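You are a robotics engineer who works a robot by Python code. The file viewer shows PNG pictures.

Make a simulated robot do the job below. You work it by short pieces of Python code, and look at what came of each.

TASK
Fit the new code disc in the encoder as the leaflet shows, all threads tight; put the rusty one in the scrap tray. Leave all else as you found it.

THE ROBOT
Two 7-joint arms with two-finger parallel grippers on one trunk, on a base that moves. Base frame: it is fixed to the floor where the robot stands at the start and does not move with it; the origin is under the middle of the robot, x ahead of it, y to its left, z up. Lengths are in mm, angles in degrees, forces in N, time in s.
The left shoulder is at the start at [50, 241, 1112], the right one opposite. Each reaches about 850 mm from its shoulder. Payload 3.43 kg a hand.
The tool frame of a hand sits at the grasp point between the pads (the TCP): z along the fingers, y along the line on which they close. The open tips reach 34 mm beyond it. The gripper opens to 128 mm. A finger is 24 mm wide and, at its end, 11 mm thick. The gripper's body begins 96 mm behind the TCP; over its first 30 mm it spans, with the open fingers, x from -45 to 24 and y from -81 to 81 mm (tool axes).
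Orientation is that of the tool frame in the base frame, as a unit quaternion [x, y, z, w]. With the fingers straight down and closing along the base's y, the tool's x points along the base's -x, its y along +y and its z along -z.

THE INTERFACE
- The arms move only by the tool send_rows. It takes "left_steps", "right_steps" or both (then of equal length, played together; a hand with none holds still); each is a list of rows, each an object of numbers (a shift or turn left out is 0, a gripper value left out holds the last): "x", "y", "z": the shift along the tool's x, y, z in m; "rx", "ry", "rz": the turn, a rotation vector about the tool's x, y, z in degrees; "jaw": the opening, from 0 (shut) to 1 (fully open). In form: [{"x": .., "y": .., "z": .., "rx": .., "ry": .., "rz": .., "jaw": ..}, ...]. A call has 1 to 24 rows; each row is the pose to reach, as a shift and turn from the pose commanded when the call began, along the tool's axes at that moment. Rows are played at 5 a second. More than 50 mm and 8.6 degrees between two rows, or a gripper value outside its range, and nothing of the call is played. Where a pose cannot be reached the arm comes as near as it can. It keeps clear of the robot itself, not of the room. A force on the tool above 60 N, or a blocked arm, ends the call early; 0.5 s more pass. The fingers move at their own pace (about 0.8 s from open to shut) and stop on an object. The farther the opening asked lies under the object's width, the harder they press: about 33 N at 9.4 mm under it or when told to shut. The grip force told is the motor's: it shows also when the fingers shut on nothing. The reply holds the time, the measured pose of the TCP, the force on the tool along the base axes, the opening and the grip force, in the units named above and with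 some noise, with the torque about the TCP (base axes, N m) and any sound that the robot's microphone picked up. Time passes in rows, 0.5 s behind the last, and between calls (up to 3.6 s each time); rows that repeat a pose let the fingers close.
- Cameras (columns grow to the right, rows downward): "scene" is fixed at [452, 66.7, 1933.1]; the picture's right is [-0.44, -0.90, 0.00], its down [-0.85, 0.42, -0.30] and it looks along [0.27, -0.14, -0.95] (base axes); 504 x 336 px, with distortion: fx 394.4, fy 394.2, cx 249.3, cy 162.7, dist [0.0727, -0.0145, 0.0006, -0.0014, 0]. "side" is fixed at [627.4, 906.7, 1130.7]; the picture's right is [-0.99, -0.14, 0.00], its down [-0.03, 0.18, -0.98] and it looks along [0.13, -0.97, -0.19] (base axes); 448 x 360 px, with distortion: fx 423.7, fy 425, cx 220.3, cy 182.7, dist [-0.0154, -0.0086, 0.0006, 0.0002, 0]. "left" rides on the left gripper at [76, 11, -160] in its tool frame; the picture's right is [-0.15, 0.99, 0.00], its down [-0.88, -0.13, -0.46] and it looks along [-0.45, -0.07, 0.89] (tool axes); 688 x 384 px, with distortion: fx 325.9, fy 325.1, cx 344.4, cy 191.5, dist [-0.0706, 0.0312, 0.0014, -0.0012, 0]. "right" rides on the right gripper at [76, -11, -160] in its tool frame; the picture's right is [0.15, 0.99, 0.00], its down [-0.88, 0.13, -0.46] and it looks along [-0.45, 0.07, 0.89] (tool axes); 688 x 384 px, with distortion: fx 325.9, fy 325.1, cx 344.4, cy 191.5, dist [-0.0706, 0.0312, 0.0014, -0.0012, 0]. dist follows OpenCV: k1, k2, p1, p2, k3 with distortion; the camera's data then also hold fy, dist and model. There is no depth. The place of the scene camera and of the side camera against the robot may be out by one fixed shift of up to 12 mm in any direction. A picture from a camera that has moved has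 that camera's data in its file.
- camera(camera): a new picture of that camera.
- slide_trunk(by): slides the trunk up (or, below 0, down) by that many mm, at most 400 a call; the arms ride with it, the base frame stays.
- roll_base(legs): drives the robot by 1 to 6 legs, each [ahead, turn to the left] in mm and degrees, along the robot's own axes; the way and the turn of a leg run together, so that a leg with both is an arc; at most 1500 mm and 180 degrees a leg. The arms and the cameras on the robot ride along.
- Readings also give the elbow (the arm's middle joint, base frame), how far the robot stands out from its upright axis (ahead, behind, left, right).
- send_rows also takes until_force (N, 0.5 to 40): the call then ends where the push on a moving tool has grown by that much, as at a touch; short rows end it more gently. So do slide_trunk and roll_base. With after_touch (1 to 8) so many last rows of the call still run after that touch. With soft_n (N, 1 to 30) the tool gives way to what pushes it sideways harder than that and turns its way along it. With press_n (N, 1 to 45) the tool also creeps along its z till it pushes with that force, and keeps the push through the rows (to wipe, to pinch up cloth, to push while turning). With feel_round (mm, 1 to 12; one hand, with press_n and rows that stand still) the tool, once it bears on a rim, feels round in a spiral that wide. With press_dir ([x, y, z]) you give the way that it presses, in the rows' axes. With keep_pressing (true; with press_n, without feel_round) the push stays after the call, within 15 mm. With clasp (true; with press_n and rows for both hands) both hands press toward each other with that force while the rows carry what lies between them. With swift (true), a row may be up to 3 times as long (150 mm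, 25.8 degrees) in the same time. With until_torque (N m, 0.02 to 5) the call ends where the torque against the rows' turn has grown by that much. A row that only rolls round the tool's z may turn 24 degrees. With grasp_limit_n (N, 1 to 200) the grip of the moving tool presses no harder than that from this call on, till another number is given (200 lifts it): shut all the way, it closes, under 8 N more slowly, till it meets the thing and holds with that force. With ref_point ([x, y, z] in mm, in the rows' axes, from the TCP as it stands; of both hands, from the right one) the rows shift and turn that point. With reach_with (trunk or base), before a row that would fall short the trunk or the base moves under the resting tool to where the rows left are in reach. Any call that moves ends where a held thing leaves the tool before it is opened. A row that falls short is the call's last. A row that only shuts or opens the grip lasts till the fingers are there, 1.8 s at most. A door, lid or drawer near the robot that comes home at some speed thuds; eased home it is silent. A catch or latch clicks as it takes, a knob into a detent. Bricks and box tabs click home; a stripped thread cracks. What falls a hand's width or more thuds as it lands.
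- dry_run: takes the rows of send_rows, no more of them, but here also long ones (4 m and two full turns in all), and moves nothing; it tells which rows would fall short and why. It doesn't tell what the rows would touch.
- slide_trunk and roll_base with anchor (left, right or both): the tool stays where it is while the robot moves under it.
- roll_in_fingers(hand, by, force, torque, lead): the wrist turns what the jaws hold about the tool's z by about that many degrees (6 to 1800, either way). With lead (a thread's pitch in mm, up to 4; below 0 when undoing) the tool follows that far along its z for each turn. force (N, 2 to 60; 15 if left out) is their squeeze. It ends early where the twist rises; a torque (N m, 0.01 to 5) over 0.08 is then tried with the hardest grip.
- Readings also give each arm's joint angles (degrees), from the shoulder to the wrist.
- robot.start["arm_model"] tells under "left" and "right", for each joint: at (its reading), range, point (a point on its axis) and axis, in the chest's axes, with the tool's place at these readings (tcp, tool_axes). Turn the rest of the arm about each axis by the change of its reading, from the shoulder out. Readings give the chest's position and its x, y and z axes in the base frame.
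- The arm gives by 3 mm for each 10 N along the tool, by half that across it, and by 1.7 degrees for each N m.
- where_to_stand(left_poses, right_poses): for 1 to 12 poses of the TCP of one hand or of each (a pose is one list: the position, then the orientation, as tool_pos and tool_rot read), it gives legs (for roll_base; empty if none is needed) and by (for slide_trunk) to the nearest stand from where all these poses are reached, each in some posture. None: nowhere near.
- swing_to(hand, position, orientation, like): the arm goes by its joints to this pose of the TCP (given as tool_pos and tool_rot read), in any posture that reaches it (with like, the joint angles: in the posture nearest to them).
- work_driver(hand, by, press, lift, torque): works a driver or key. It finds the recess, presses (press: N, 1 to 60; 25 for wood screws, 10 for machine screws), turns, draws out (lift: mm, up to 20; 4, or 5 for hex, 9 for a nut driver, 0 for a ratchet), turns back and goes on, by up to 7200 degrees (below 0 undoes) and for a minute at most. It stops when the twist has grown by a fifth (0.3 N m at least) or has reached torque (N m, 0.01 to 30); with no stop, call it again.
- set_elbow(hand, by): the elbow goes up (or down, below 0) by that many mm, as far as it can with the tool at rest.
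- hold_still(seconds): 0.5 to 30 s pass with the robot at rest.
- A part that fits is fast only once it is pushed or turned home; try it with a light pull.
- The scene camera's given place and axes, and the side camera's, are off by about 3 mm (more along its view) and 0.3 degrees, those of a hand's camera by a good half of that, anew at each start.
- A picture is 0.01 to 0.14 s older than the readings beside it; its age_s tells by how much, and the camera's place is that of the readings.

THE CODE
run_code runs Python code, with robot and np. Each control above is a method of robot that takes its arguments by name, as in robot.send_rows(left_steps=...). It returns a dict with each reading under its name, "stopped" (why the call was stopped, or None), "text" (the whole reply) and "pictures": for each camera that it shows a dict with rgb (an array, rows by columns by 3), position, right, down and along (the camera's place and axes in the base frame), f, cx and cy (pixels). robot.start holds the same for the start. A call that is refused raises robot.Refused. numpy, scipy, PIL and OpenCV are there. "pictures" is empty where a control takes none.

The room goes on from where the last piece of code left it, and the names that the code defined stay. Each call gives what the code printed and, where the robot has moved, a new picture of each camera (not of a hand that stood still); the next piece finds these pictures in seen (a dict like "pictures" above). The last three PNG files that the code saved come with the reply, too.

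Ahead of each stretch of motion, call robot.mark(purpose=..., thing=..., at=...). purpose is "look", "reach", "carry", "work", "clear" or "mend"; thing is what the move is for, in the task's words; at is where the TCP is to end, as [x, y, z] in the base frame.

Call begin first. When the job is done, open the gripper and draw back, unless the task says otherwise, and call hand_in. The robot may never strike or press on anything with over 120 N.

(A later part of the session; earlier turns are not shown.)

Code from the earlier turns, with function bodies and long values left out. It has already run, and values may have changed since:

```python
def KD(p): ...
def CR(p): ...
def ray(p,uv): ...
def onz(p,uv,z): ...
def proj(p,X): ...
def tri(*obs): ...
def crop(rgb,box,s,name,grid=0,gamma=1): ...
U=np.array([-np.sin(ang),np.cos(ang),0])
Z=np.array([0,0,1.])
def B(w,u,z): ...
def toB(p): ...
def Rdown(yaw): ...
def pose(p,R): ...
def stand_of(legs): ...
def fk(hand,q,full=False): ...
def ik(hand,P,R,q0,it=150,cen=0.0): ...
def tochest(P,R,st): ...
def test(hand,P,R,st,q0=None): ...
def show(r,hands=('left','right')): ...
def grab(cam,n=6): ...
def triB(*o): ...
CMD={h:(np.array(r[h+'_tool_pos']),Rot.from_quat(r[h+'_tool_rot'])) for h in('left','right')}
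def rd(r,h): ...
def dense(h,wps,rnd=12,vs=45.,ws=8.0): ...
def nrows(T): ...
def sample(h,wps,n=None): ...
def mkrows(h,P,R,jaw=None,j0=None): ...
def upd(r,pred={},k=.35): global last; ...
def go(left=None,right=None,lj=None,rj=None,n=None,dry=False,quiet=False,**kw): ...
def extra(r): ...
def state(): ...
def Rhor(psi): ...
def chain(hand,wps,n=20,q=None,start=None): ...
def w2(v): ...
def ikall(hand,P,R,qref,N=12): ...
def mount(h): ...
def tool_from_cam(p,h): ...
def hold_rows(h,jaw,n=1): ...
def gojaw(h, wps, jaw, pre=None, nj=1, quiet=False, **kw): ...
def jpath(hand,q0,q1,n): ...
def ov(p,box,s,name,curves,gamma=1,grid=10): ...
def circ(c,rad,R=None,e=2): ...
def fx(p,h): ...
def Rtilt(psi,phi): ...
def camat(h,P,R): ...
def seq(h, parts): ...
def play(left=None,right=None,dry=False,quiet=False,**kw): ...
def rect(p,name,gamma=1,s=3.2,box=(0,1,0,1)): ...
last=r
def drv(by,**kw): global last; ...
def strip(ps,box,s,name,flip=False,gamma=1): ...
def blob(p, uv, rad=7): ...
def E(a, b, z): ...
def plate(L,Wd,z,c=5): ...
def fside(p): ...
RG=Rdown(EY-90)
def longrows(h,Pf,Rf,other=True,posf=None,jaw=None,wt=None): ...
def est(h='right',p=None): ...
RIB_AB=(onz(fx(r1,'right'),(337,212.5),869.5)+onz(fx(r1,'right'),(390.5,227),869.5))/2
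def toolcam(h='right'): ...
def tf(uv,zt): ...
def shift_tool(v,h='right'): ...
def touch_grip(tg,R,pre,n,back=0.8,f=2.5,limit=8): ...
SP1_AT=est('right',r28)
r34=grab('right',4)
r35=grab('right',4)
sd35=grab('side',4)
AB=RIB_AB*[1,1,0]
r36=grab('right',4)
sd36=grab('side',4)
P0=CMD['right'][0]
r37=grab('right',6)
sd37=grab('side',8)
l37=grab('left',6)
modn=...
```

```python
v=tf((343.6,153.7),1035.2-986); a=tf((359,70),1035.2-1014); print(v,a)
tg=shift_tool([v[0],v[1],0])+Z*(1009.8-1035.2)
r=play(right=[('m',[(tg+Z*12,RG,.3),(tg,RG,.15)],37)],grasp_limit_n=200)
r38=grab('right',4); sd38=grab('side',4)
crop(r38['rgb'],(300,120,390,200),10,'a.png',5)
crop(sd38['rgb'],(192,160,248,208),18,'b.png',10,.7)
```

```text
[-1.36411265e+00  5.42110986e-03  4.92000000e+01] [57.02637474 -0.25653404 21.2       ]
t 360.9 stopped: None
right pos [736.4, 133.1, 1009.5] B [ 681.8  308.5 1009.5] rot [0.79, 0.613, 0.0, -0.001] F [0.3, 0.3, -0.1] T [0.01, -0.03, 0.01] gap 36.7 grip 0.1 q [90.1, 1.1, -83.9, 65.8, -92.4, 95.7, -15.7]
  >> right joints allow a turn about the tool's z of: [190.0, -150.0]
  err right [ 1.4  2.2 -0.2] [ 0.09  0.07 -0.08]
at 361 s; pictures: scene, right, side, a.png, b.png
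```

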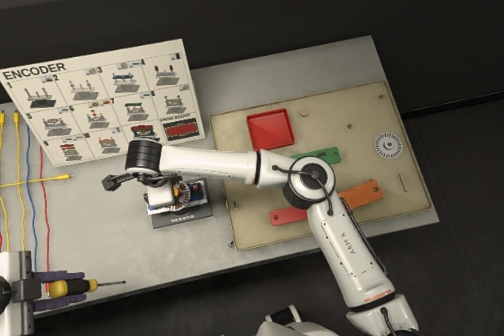

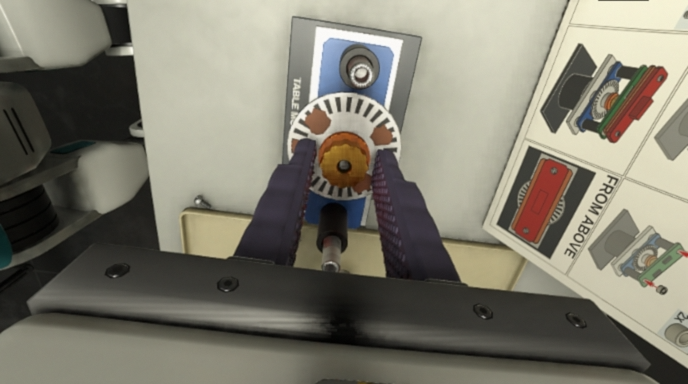

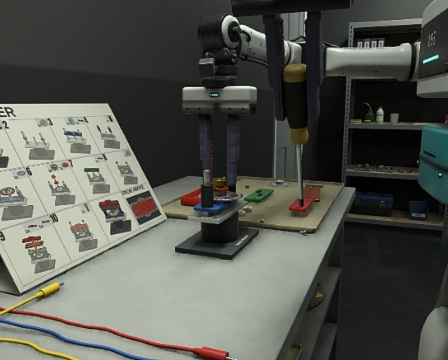

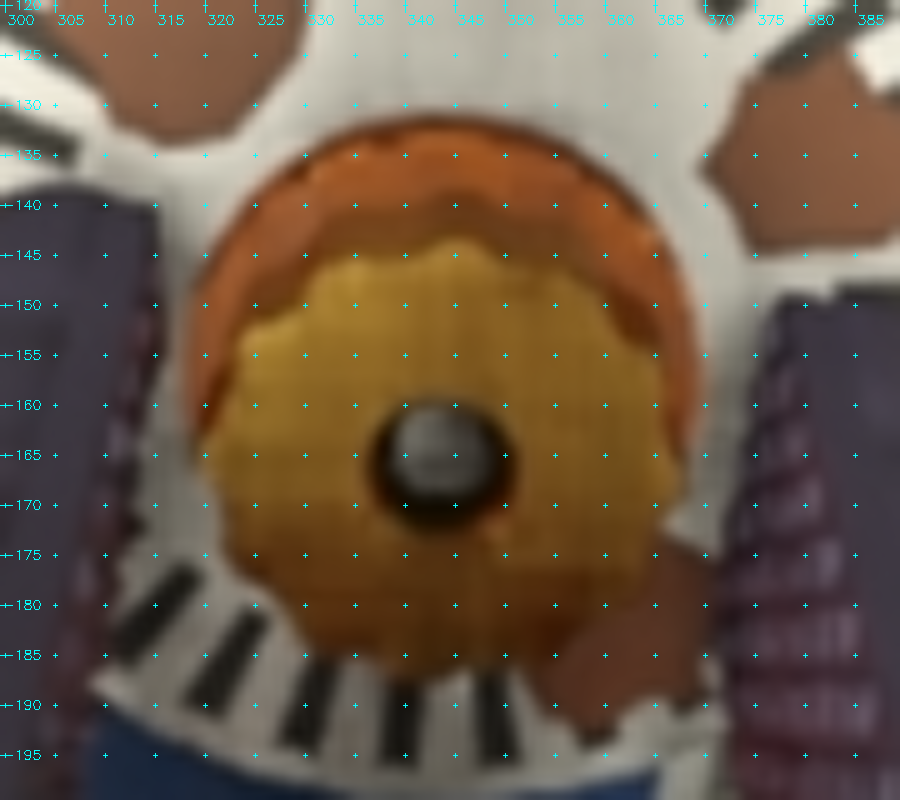

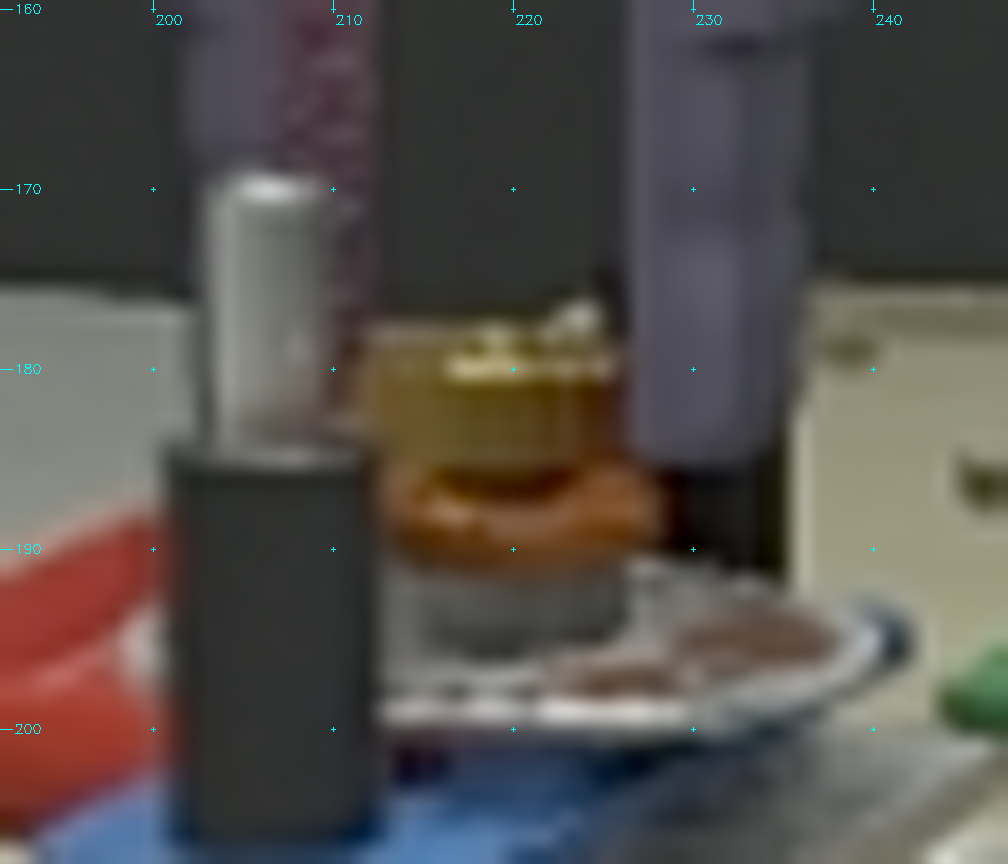

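```python
print(tf((343.5,165.8),23.6))
NUT0=est('right',r38)
def roll(by,**kw):
    global last
    r=robot.roll_in_fingers(hand='right',by=by,**kw); last=r; CMD['right']=rd(r,'right'); show(r,('right',)); extra(r); return r
robot.mark(purpose='work',thing='brass nut',at=CMD['right'][0].tolist())
r=roll(-720,force=30,lead=-1.25)
r39=grab('right',4); sd39=grab('side',6)
crop(r39['rgb'],(290,100,400,200),9,'a.png',5)
strip([sd38,sd39],(204,168,236,200),18,'b.png',gamma=.7)
```

```text
[ 0.36883396 -0.25589905 23.6       ]
t 419.9 stopped: None
right pos [735.3, 132.9, 1011.9] B [ 680.8  308.  1011.9] rot [0.79, 0.613, 0.004, 0.002] F [0.1, -0.2, -0.3] T [0.0, -0.02, 0.01] gap 44.8 grip 0.0 q [92.7, 1.7, -87.7, 66.8, -88.9, 93.0, -15.3]
  >> fingers rolled: -720.0
  >> strokes: 6
at 420 s; pictures: scene, right, side, a.png, b.png
```

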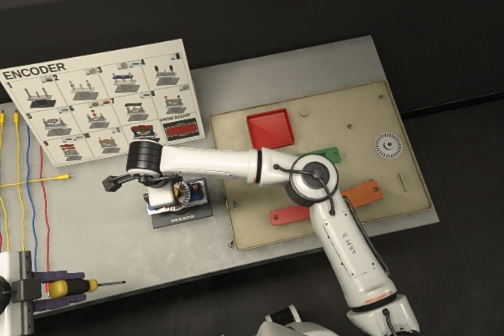

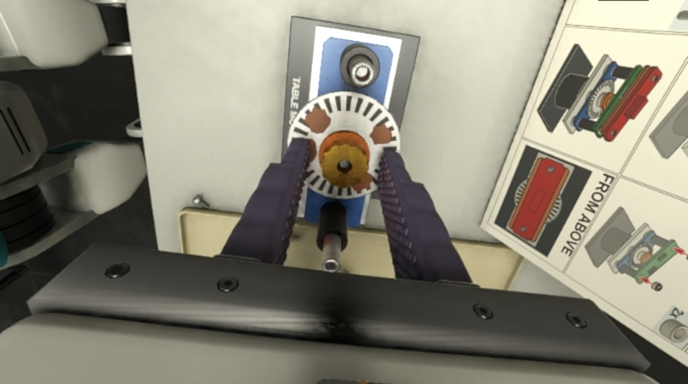

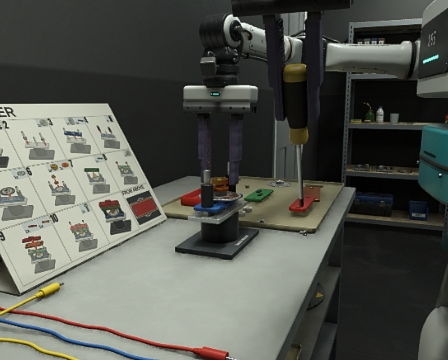

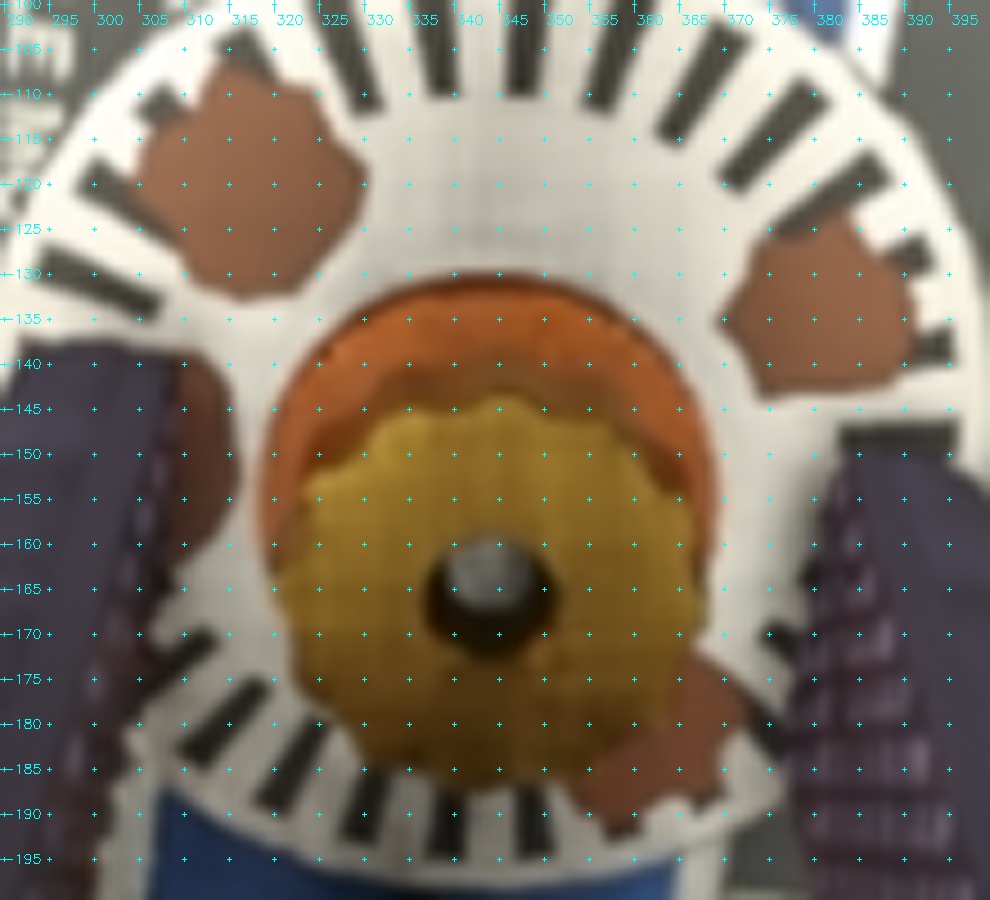

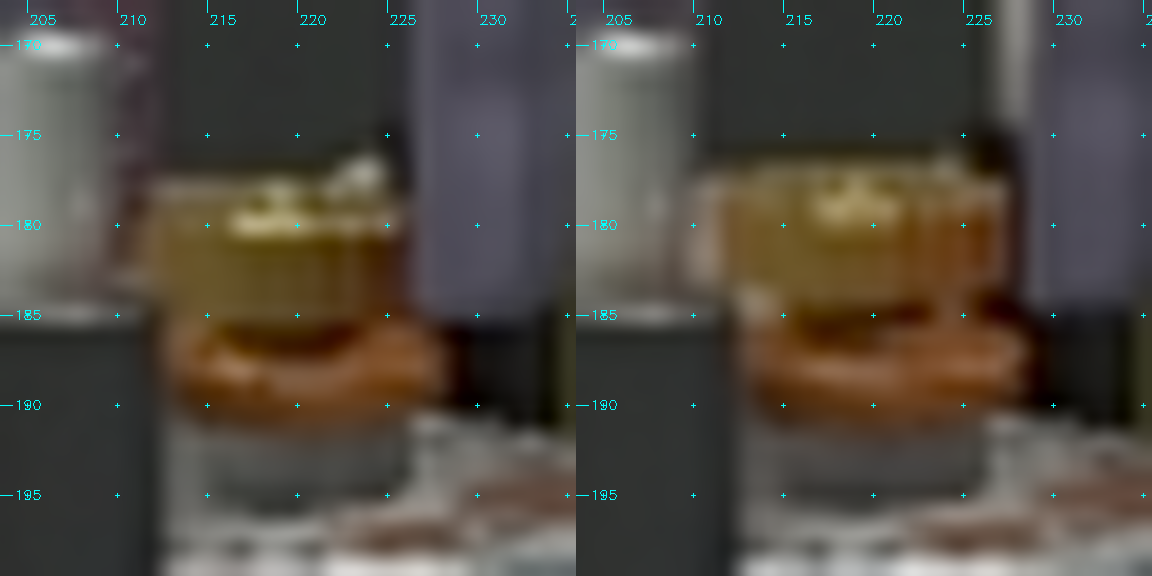

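```python
r=roll(-1800,force=12,lead=-1.25)
r40=grab('right',4); sd40=grab('side',6)
crop(r40['rgb'],(290,100,400,200),9,'a.png',5)
strip([sd39,sd40],(204,164,236,200),18,'b.png',gamma=.7)
```

```text
t 482.3 stopped: it has come off its thread and is still held
right pos [734.8, 131.9, 1017.7] B [ 680.5  306.9 1017.7] rot [-0.229, 0.973, 0.004, 0.006] F [0.1, 0.3, -1.0] T [0.0, 0.0, 0.0] gap 29.0 grip 9.7 q [93.2, 2.0, -87.2, 67.1, -88.3, 93.2, -146.1]
  >> fingers rolled: -850.0
  >> strokes: 6
  >> stopped: it has come off its thread and is still held
at 482 s; pictures: scene, right, side, a.png, b.png
```

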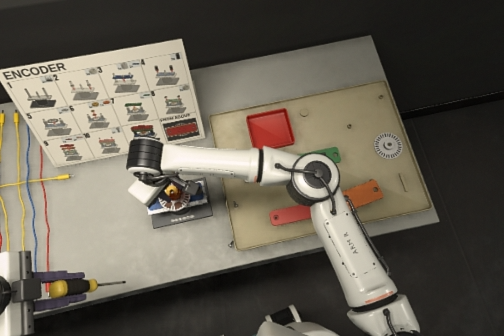

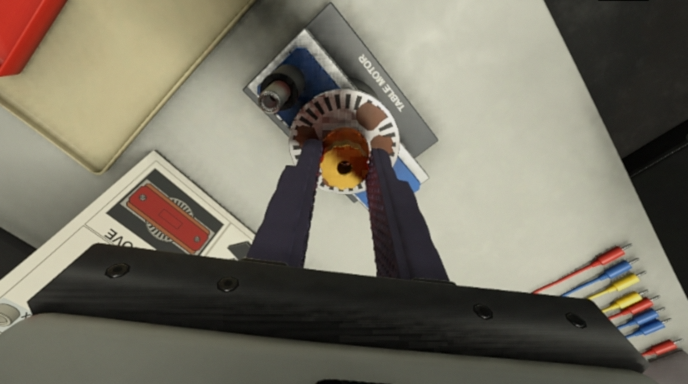

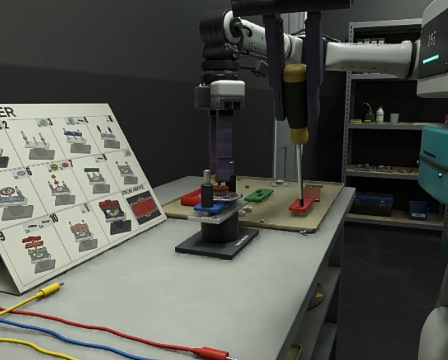

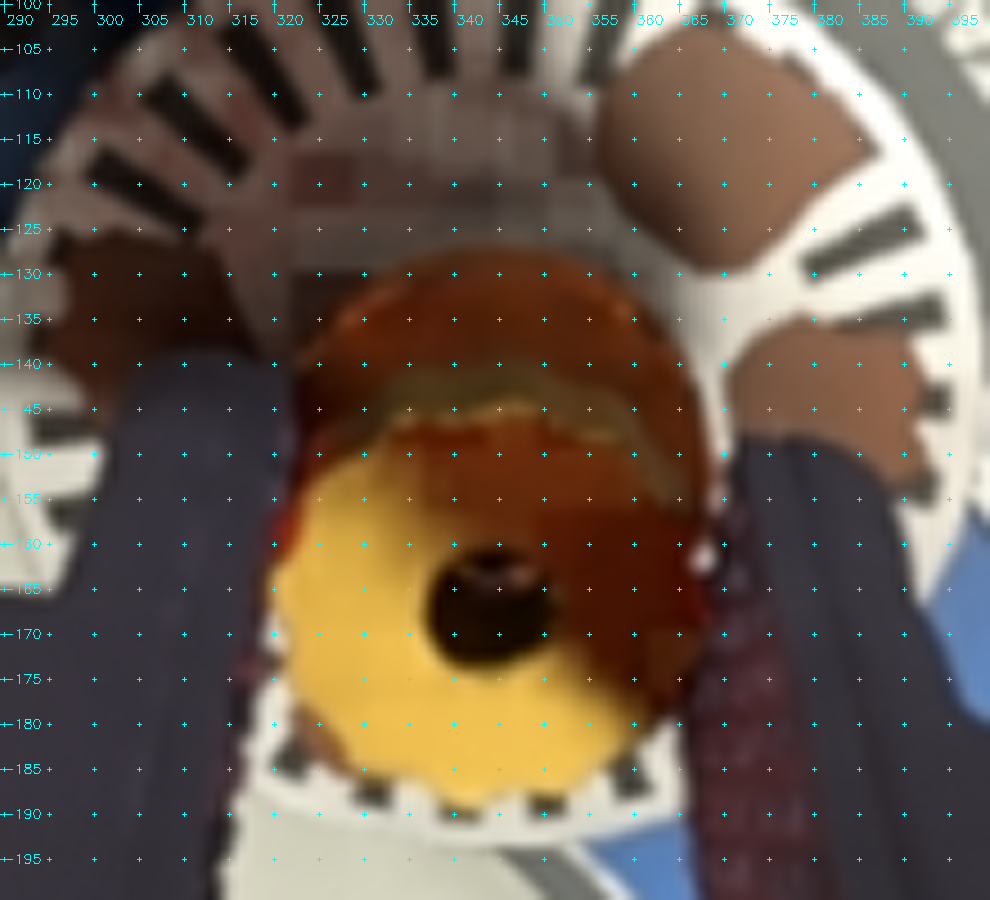

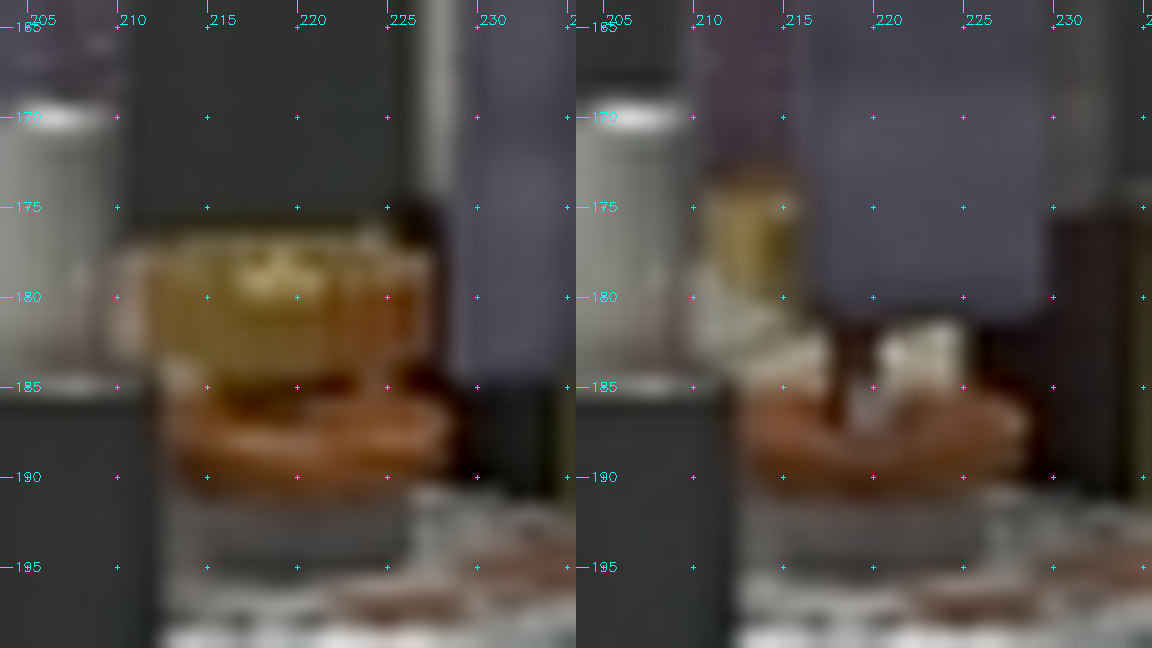

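```python
NUT_OFF=CMD['right'][0].copy()
R6=Rdown(-60); NP=B(650,15,0)
P0,R0=CMD['right']
robot.mark(purpose='carry',thing='brass nut',at=(NP+Z*899).tolist())
r=play(right=[('m',[(P0+Z*15,Rdown(26.5),.25),(P0+Z*48,Rdown(18),.7),(B(668,170,1060),Rdown(-15),.9),(NP+Z*960+U*30,Rdown(-52),.9),(NP+Z*920,R6,.7),(NP+Z*906,R6,.3)])],grasp_limit_n=8)
r=play(right=[('m',[(NP+Z*895,R6)],None,5)],until_force=2.5)
r41=grab('right',3); sd41=grab('side',8); l41=grab('left',6)
crop(sd41['rgb'],(200,168,240,204),22,'b.png',5,.7)
crop(l41['rgb'],(450,130,530,210),12,'c.png',10)
```

```text
t 486.0 stopped: None
right pos [636.8, -145.6, 906.8] B [653.1  13.9 906.8] rot [0.5, 0.866, 0.0, -0.002] F [0.3, -0.1, -1.2] T [0.03, -0.02, -0.03] gap 29.0 grip 9.4 q [81.1, 54.5, -92.5, 108.4, -97.8, 82.4, -70.5]
  >> right joints allow a turn about the tool's z of: [240.0, -100.0]
  err right [ 3.1 -1.1  0.8] [ 0.11  0.2  -0.  ]
t 487.3 stopped: stopped in row 4 (right hand): the force on the tool changed by as much as was asked; the commanded pose now lies on the row's line, as far along as the tool got
right pos [634.8, -144.6, 902.0] B [650.9  14.4 902. ] rot [0.499, 0.867, 0.0, -0.003] F [-0.6, -0.2, -0.5] T [0.01, 0.0, 0.03] gap 29.0 grip 9.1 q [80.4, 54.6, -92.7, 108.8, -98.5, 81.8, -70.2]
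  >> right joints allow a turn about the tool's z of: [240.0, -100.0]
  >> stopped in row 4 (right hand): the force on the tool changed by as much as was asked; the commanded pose now lies on the row's line, as far along as the tool got
  err right [ 0.9 -0.6  7. ] [0.17 0.3  0.16]
at 487 s; pictures: scene, right, side, b.png, c.png
```

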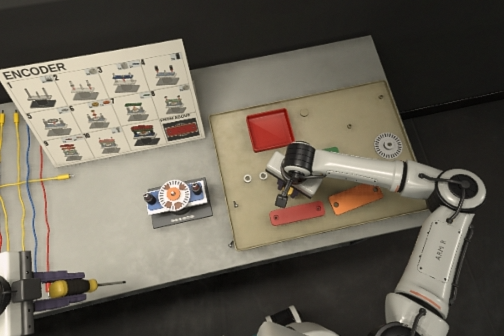

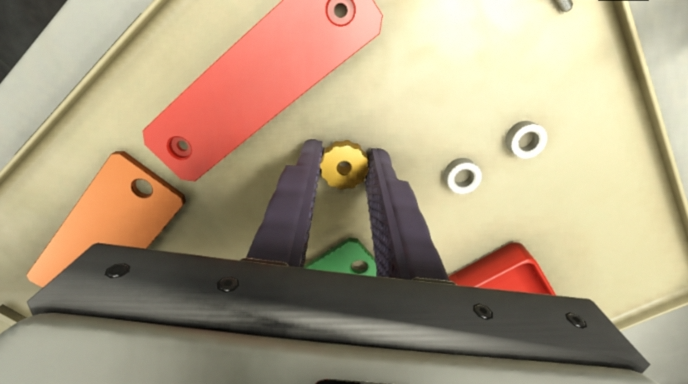

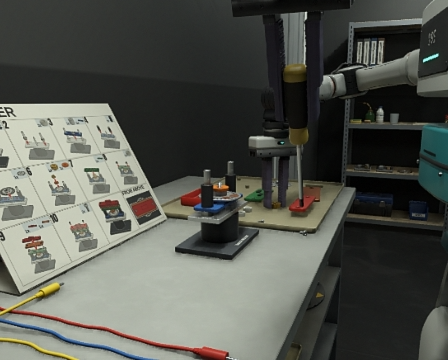

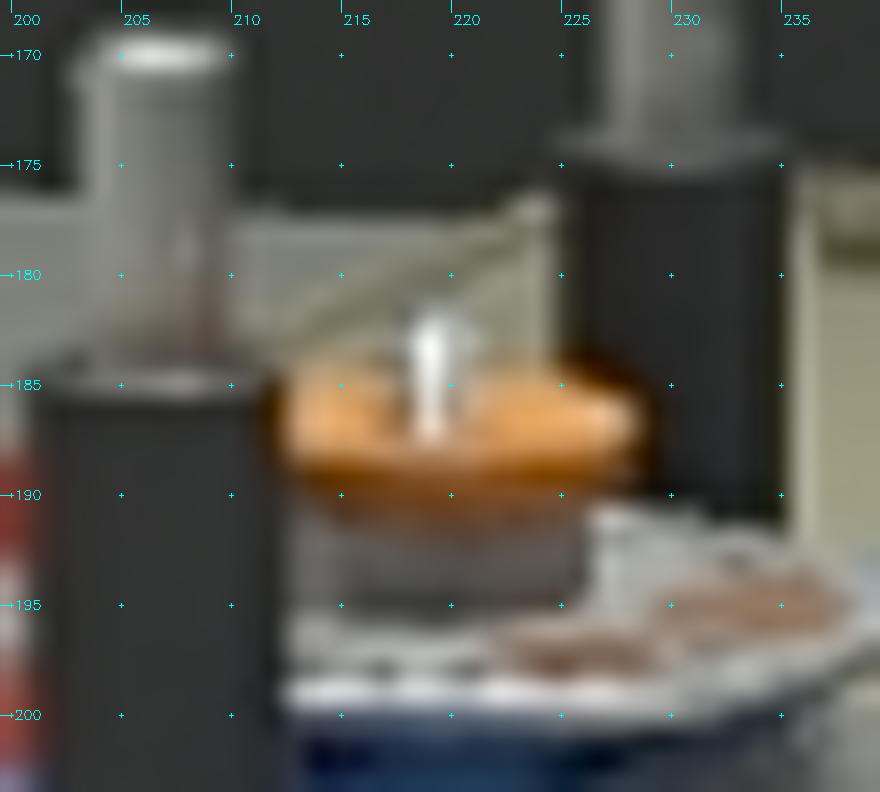

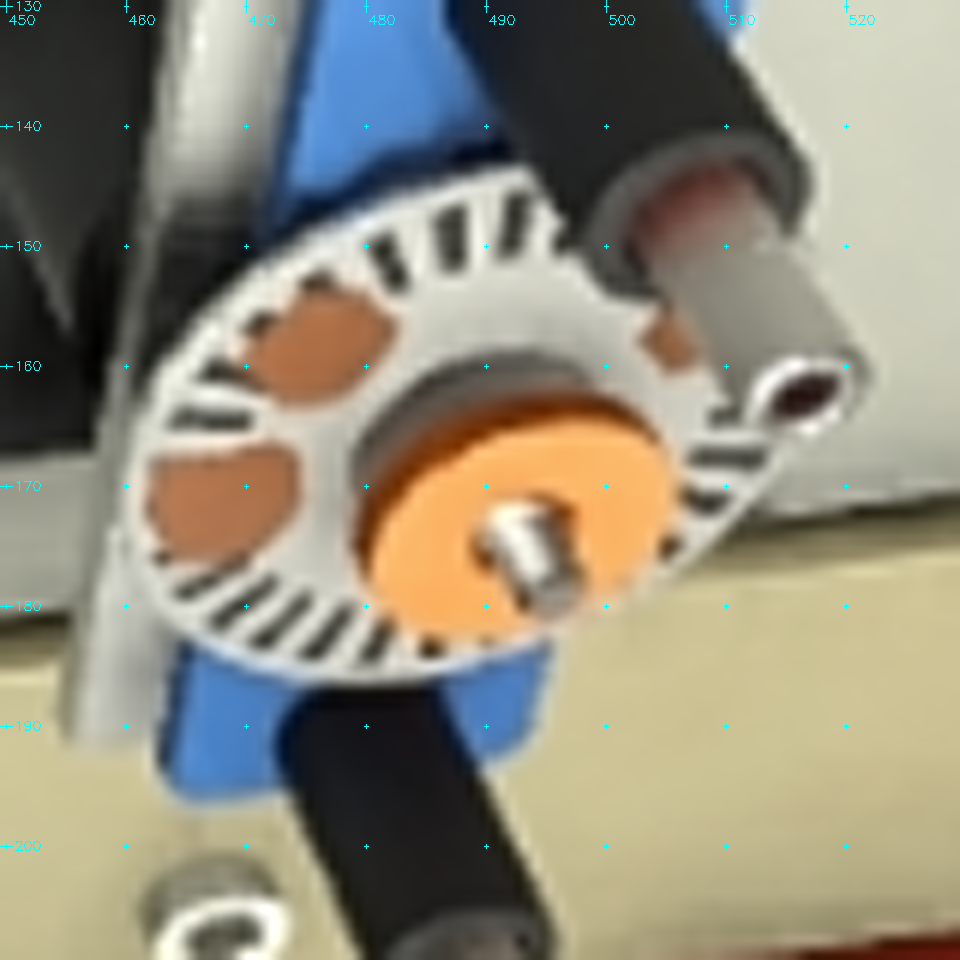

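```python
NUT_AT=est('right',r41)
P0=CMD['right'][0]
robot.mark(purpose='reach',thing='orange washer',at=E(0,0,996).tolist())
r=play(right=[('j',42),('m',[(P0+Z*30,R6,.6),(B(660,110,1010),R6),(B(672,200,1066),R6),(E(-12,0,1060),R6),(E(0.3,-0.2,1030),R6,.4)],45)])
r42=grab('right',6)
crop(r42['rgb'],(300,110,390,190),11,'a.png',5)
print(toB(tool_from_cam(r42,'right')[0]))
```

```text
t 490.8 stopped: None
right pos [732.9, 133.5, 1029.8] B [ 678.3  308.  1029.8] rot [0.501, 0.865, -0.001, 0.002] F [-0.3, -0.7, 0.4] T [-0.02, -0.01, 0.03] gap 45.3 grip 0.0 q [94.6, 1.0, -87.1, 66.0, -87.3, 94.6, -59.5]
  >> right joints allow a turn about the tool's z of: [230.0, -110.0]
  err right [-2.   0.6 -0.2] [-0.21 -0.14 -0.16]
[ 676.73611946  309.01962748 1029.15341398]
at 491 s; pictures: scene, right, side, a.png
```

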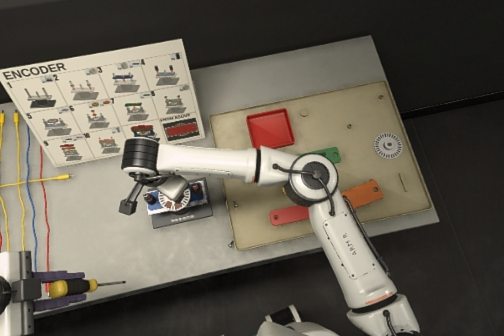

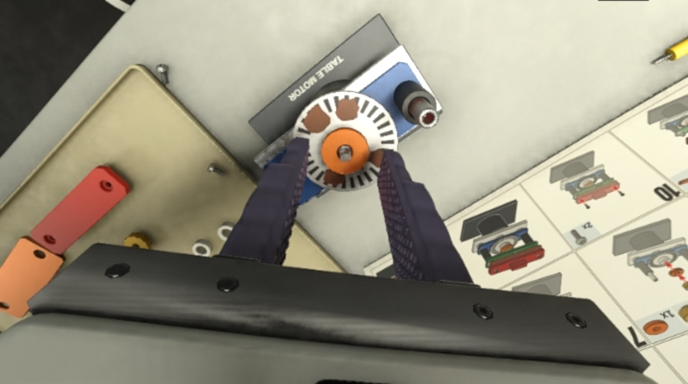

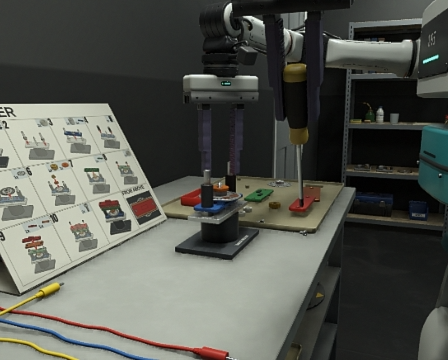

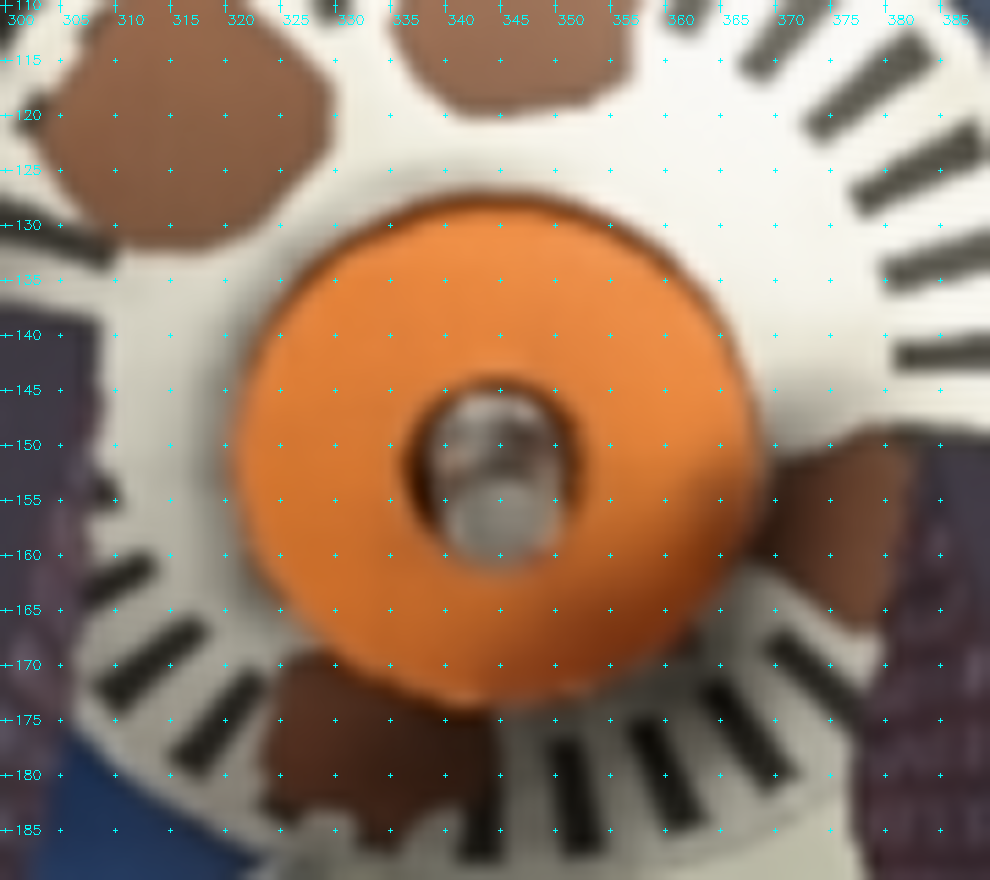

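```python
v=tf((344.5,151.4),1029.6-971.5); s=tf((344.7,157.2),1029.6-981.5); print(v,s,toB(CMD['right'][1].apply(v)),toB(CMD['right'][0]))
d=CMD['right'][1].apply([v[0],v[1],0])
tg=CMD['right'][0]+d*.5+Z*(995.5-1029.8)
r=play(right=[('m',[(tg+Z*12,R6,.35),(tg,R6,.15)],42),('j',0)],grasp_limit_n=4)
r43=grab('right',3); sd43=grab('side',4)
WZ=est('right',r43)
robot.mark(purpose='carry',thing='orange washer',at=(SP1_AT*[1,1,0]+Z*904).tolist())
P0=CMD['right'][0]
r=play(right=[('m',[(P0+Z*25,R6)],None,5)],until_force=4)
r44=grab('right',3)
strip([r43,r44],(305,125,385,200),8,'a.png')
crop(sd43['rgb'],(200,168,240,204),22,'b.png',5,.7)
```

```text
[-2.85788203  0.84978757 58.1       ] [-3.36065109  1.05796619 48.1       ] [  2.62724311  -1.48834655 -58.09803824] [ 680.00038054  307.49409528 1029.97      ]
t 493.2 stopped: None
right pos [736.5, 131.9, 995.0] B [682.2 307.3 995. ] rot [0.501, 0.865, -0.001, 0.001] F [-0.9, 0.4, -0.2] T [0.04, -0.02, 0.01] gap 33.3 grip 4.1 q [91.5, 1.2, -89.0, 66.1, -89.2, 91.6, -59.9]
  >> right joints allow a turn about the tool's z of: [230.0, -110.0]
  err right [ 0.9  0.6 -0.7] [-0.16 -0.04 -0.16]
t 494.9 stopped: None
right pos [733.5, 133.3, 1021.2] B [ 678.9  308.  1021.2] rot [0.5, 0.866, -0.001, 0.002] F [0.1, 0.5, -0.1] T [0.0, -0.03, 0.01] gap 33.3 grip 4.0 q [93.9, 1.1, -87.6, 65.8, -87.7, 93.9, -59.9]
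  >> right joints allow a turn about the tool's z of: [230.0, -110.0]
  err right [-2.5  1.1  0.6] [-0.21 -0.14 -0.  ]
at 495 s; pictures: scene, right, side, a.png, b.png
```

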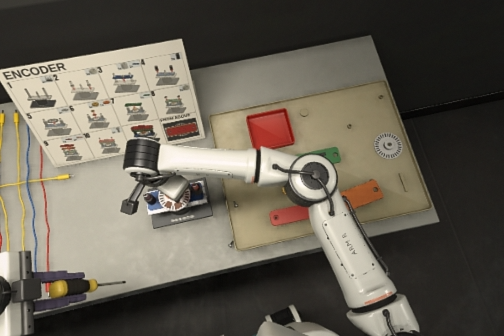

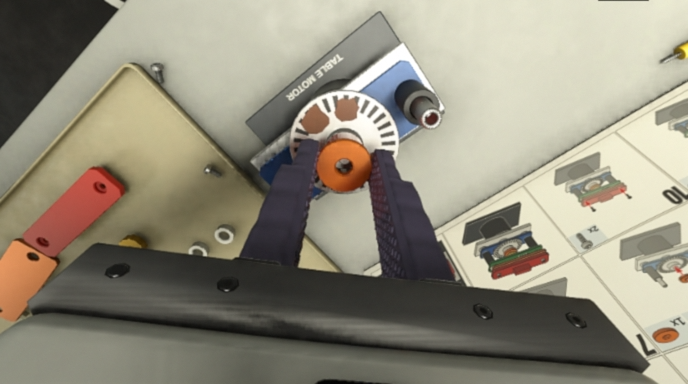

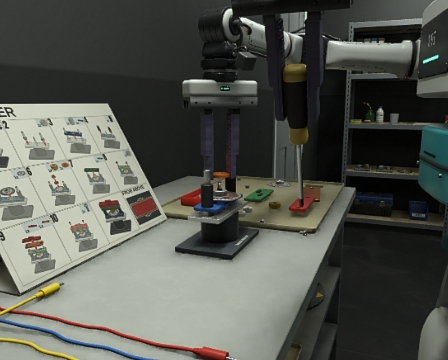

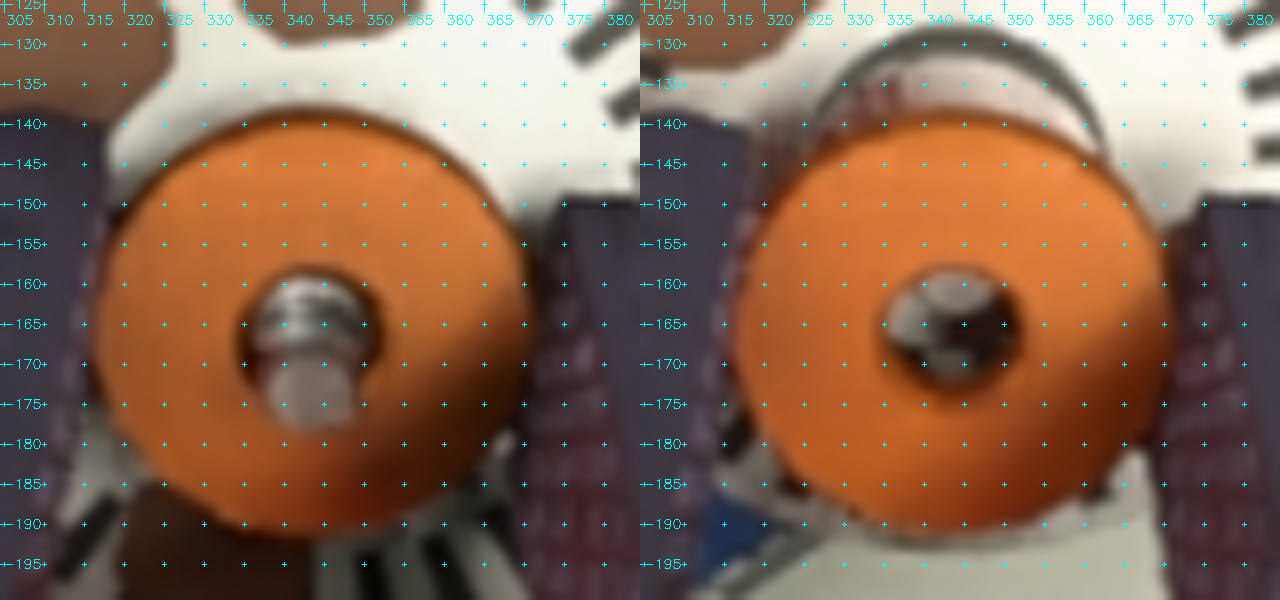

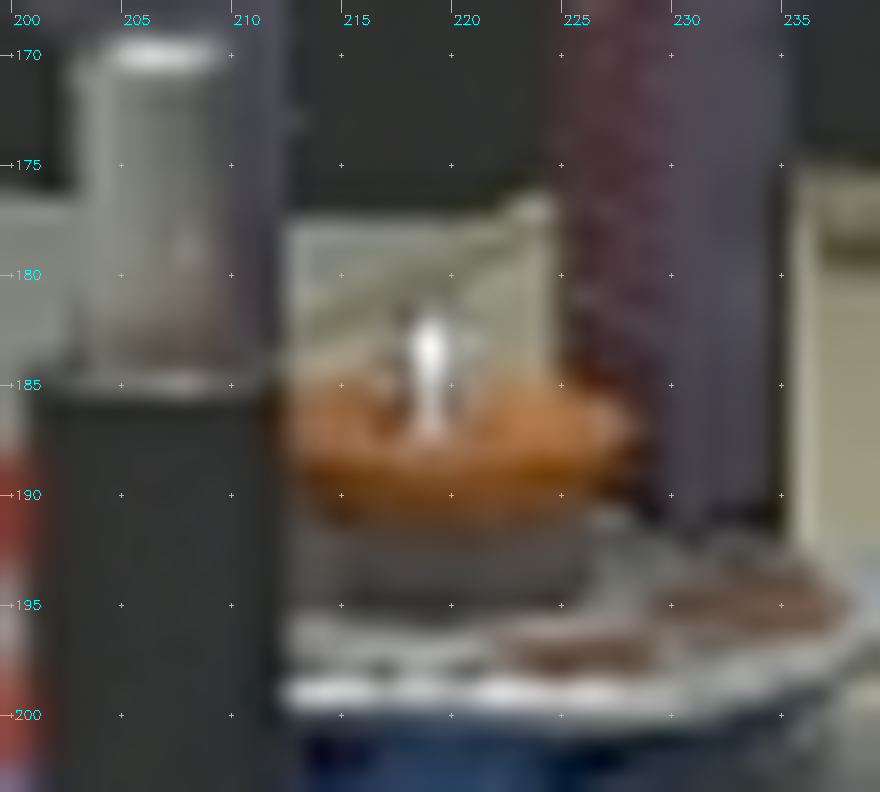

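```python
WP=SP1_AT*[1,1,0]; print(toB(WP))
P0=CMD['right'][0]
r=play(right=[('m',[(P0+Z*40-U*8,R6,.7),(B(693,190,1060),R6,.9),(WP+Z*1000,R6,.9),(WP+Z*930,R6,.8),(WP+Z*910,R6,.35)])])
r=play(right=[('m',[(WP+Z*900,R6)],None,5)],until_force=2)
r45=grab('right',3); sd45=grab('side',4)
strip([r44,r45],(305,125,385,200),8,'a.png')
crop(sd45['rgb'],(225,195,265,225),22,'b.png',5,.7)
```

```text
[705.24902006 114.41707756   0.        ]
t 497.3 stopped: None
right pos [711.1, -60.8, 909.5] B [704.5 114.3 909.5] rot [0.5, 0.866, -0.001, 0.002] F [-1.3, -0.1, 0.1] T [0.01, 0.01, -0.01] gap 33.3 grip 4.5 q [82.1, 33.8, -91.2, 89.8, -96.7, 84.5, -68.5]
  >> right joints allow a turn about the tool's z of: [240.0, -100.0]
  err right [-0.8 -0.2 -0.5] [-0.21 -0.14 -0.  ]
t 498.7 stopped: stopped in row 5 (right hand): the force on the tool changed by as much as was asked; the commanded pose now lies on the row's line, as far along as the tool got
right pos [712.0, -59.4, 904.4] B [705.  115.8 904.4] rot [0.501, 0.866, -0.001, 0.002] F [-0.3, 0.2, -0.1] T [0.01, -0.02, -0.01] gap 33.3 grip 4.3 q [81.6, 33.5, -91.4, 89.4, -97.2, 83.9, -68.5]
  >> right joints allow a turn about the tool's z of: [240.0, -100.0]
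  >> stopped in row 5 (right hand): the force on the tool changed by as much as was asked; the commanded pose now lies on the row's line, as far along as the tool got
  err right [-0.2  1.4  4.4] [-0.21 -0.14 -0.1 ]
at 499 s; pictures: scene, right, side, a.png, b.png
```

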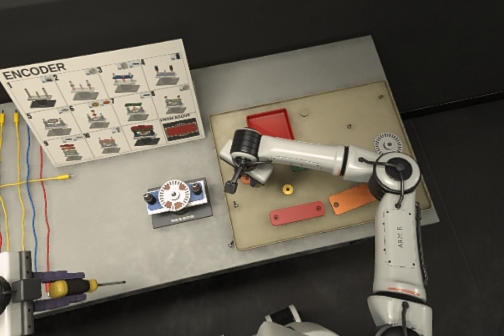

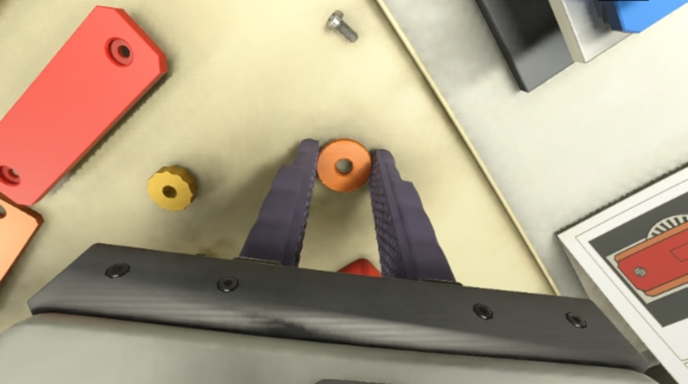

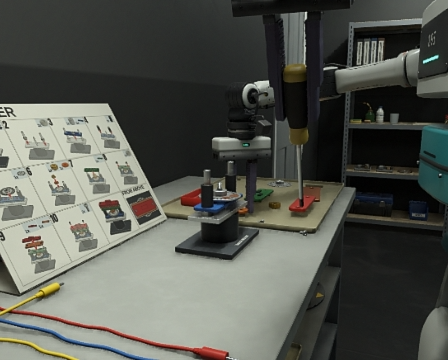

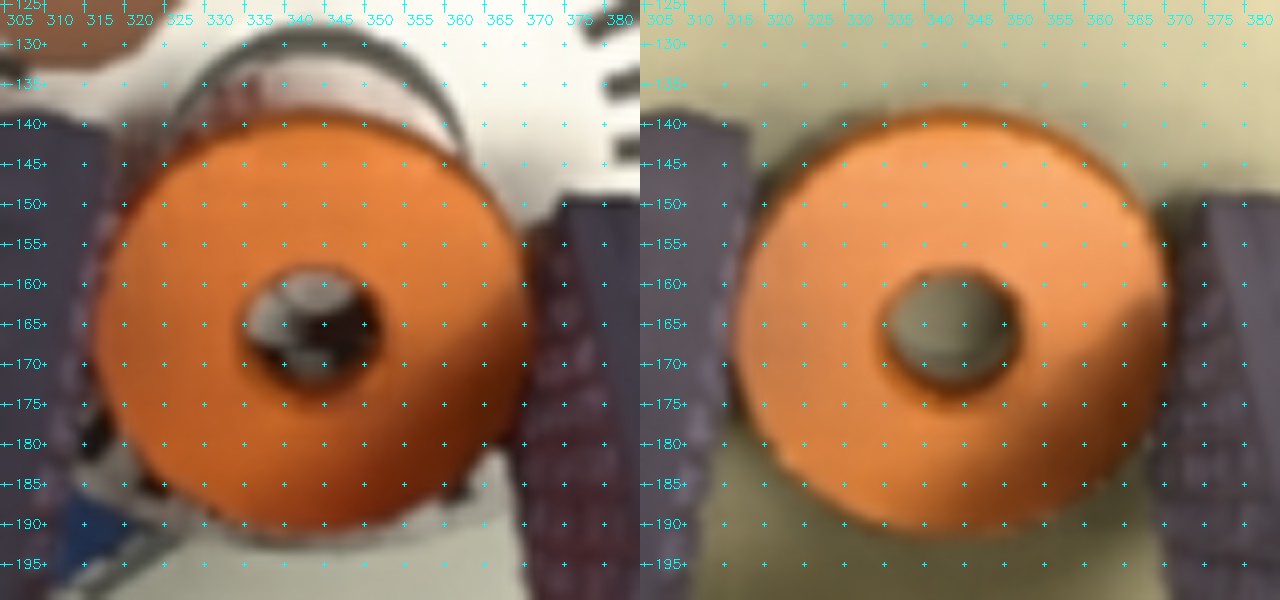

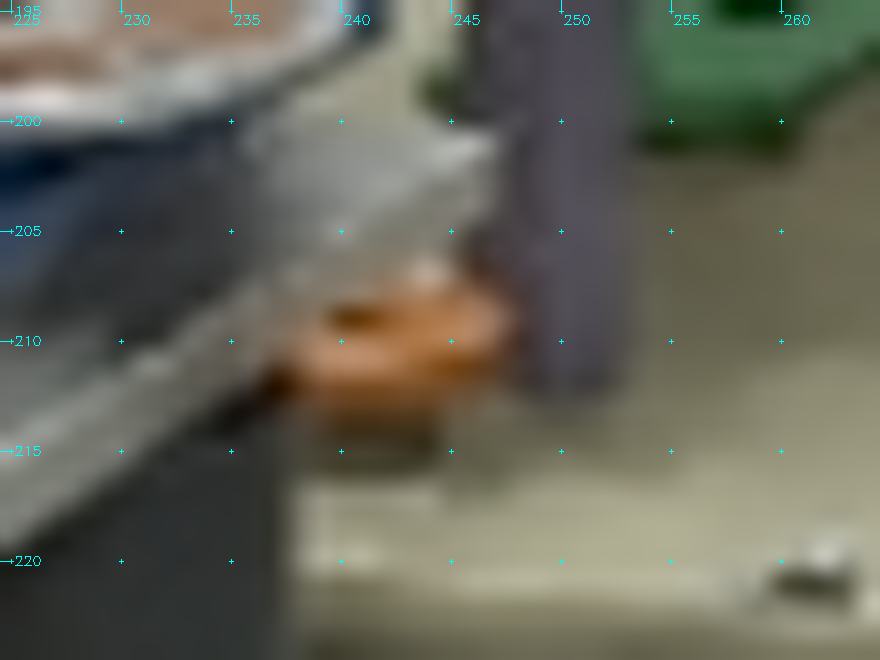

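```python
W_AT=est('right',r45)
P0=CMD['right'][0]
robot.mark(purpose='reach',thing='rusty code disc',at=E(0,0,991).tolist())
r=play(right=[('j',43),('m',[(P0+Z*30,R6,.6),(B(700,135,1030),R6),(B(688,210,1066),R6),(E(-12,0,1060),R6),(E(0,0.2,1025),R6,.4)],38)])
r46=grab('right',6); sd46=grab('side',6)
crop(r46['rgb'],(285,85,405,200),9,'a.png',5)
crop(sd46['rgb'],(195,168,245,208),20,'b.png',5,.7)
print(toB(tool_from_cam(r46,'right')[0]))
```

```text
t 502.5 stopped: None
right pos [732.8, 129.9, 1025.8] B [ 679.1  304.5 1025.8] rot [0.502, 0.865, 0.001, 0.002] F [-0.9, 0.4, 0.6] T [0.0, -0.02, -0.01] gap 39.3 grip 0.0 q [93.4, 2.0, -85.9, 67.1, -88.7, 95.0, -59.4]
  >> right joints allow a turn about the tool's z of: [230.0, -110.0]
  err right [-1.6 -2.6  0.8] [-0.02 -0.26 -0.26]
[ 678.83330059  304.37975495 1024.64140779]
at 503 s; pictures: scene, right, side, a.png, b.png
```

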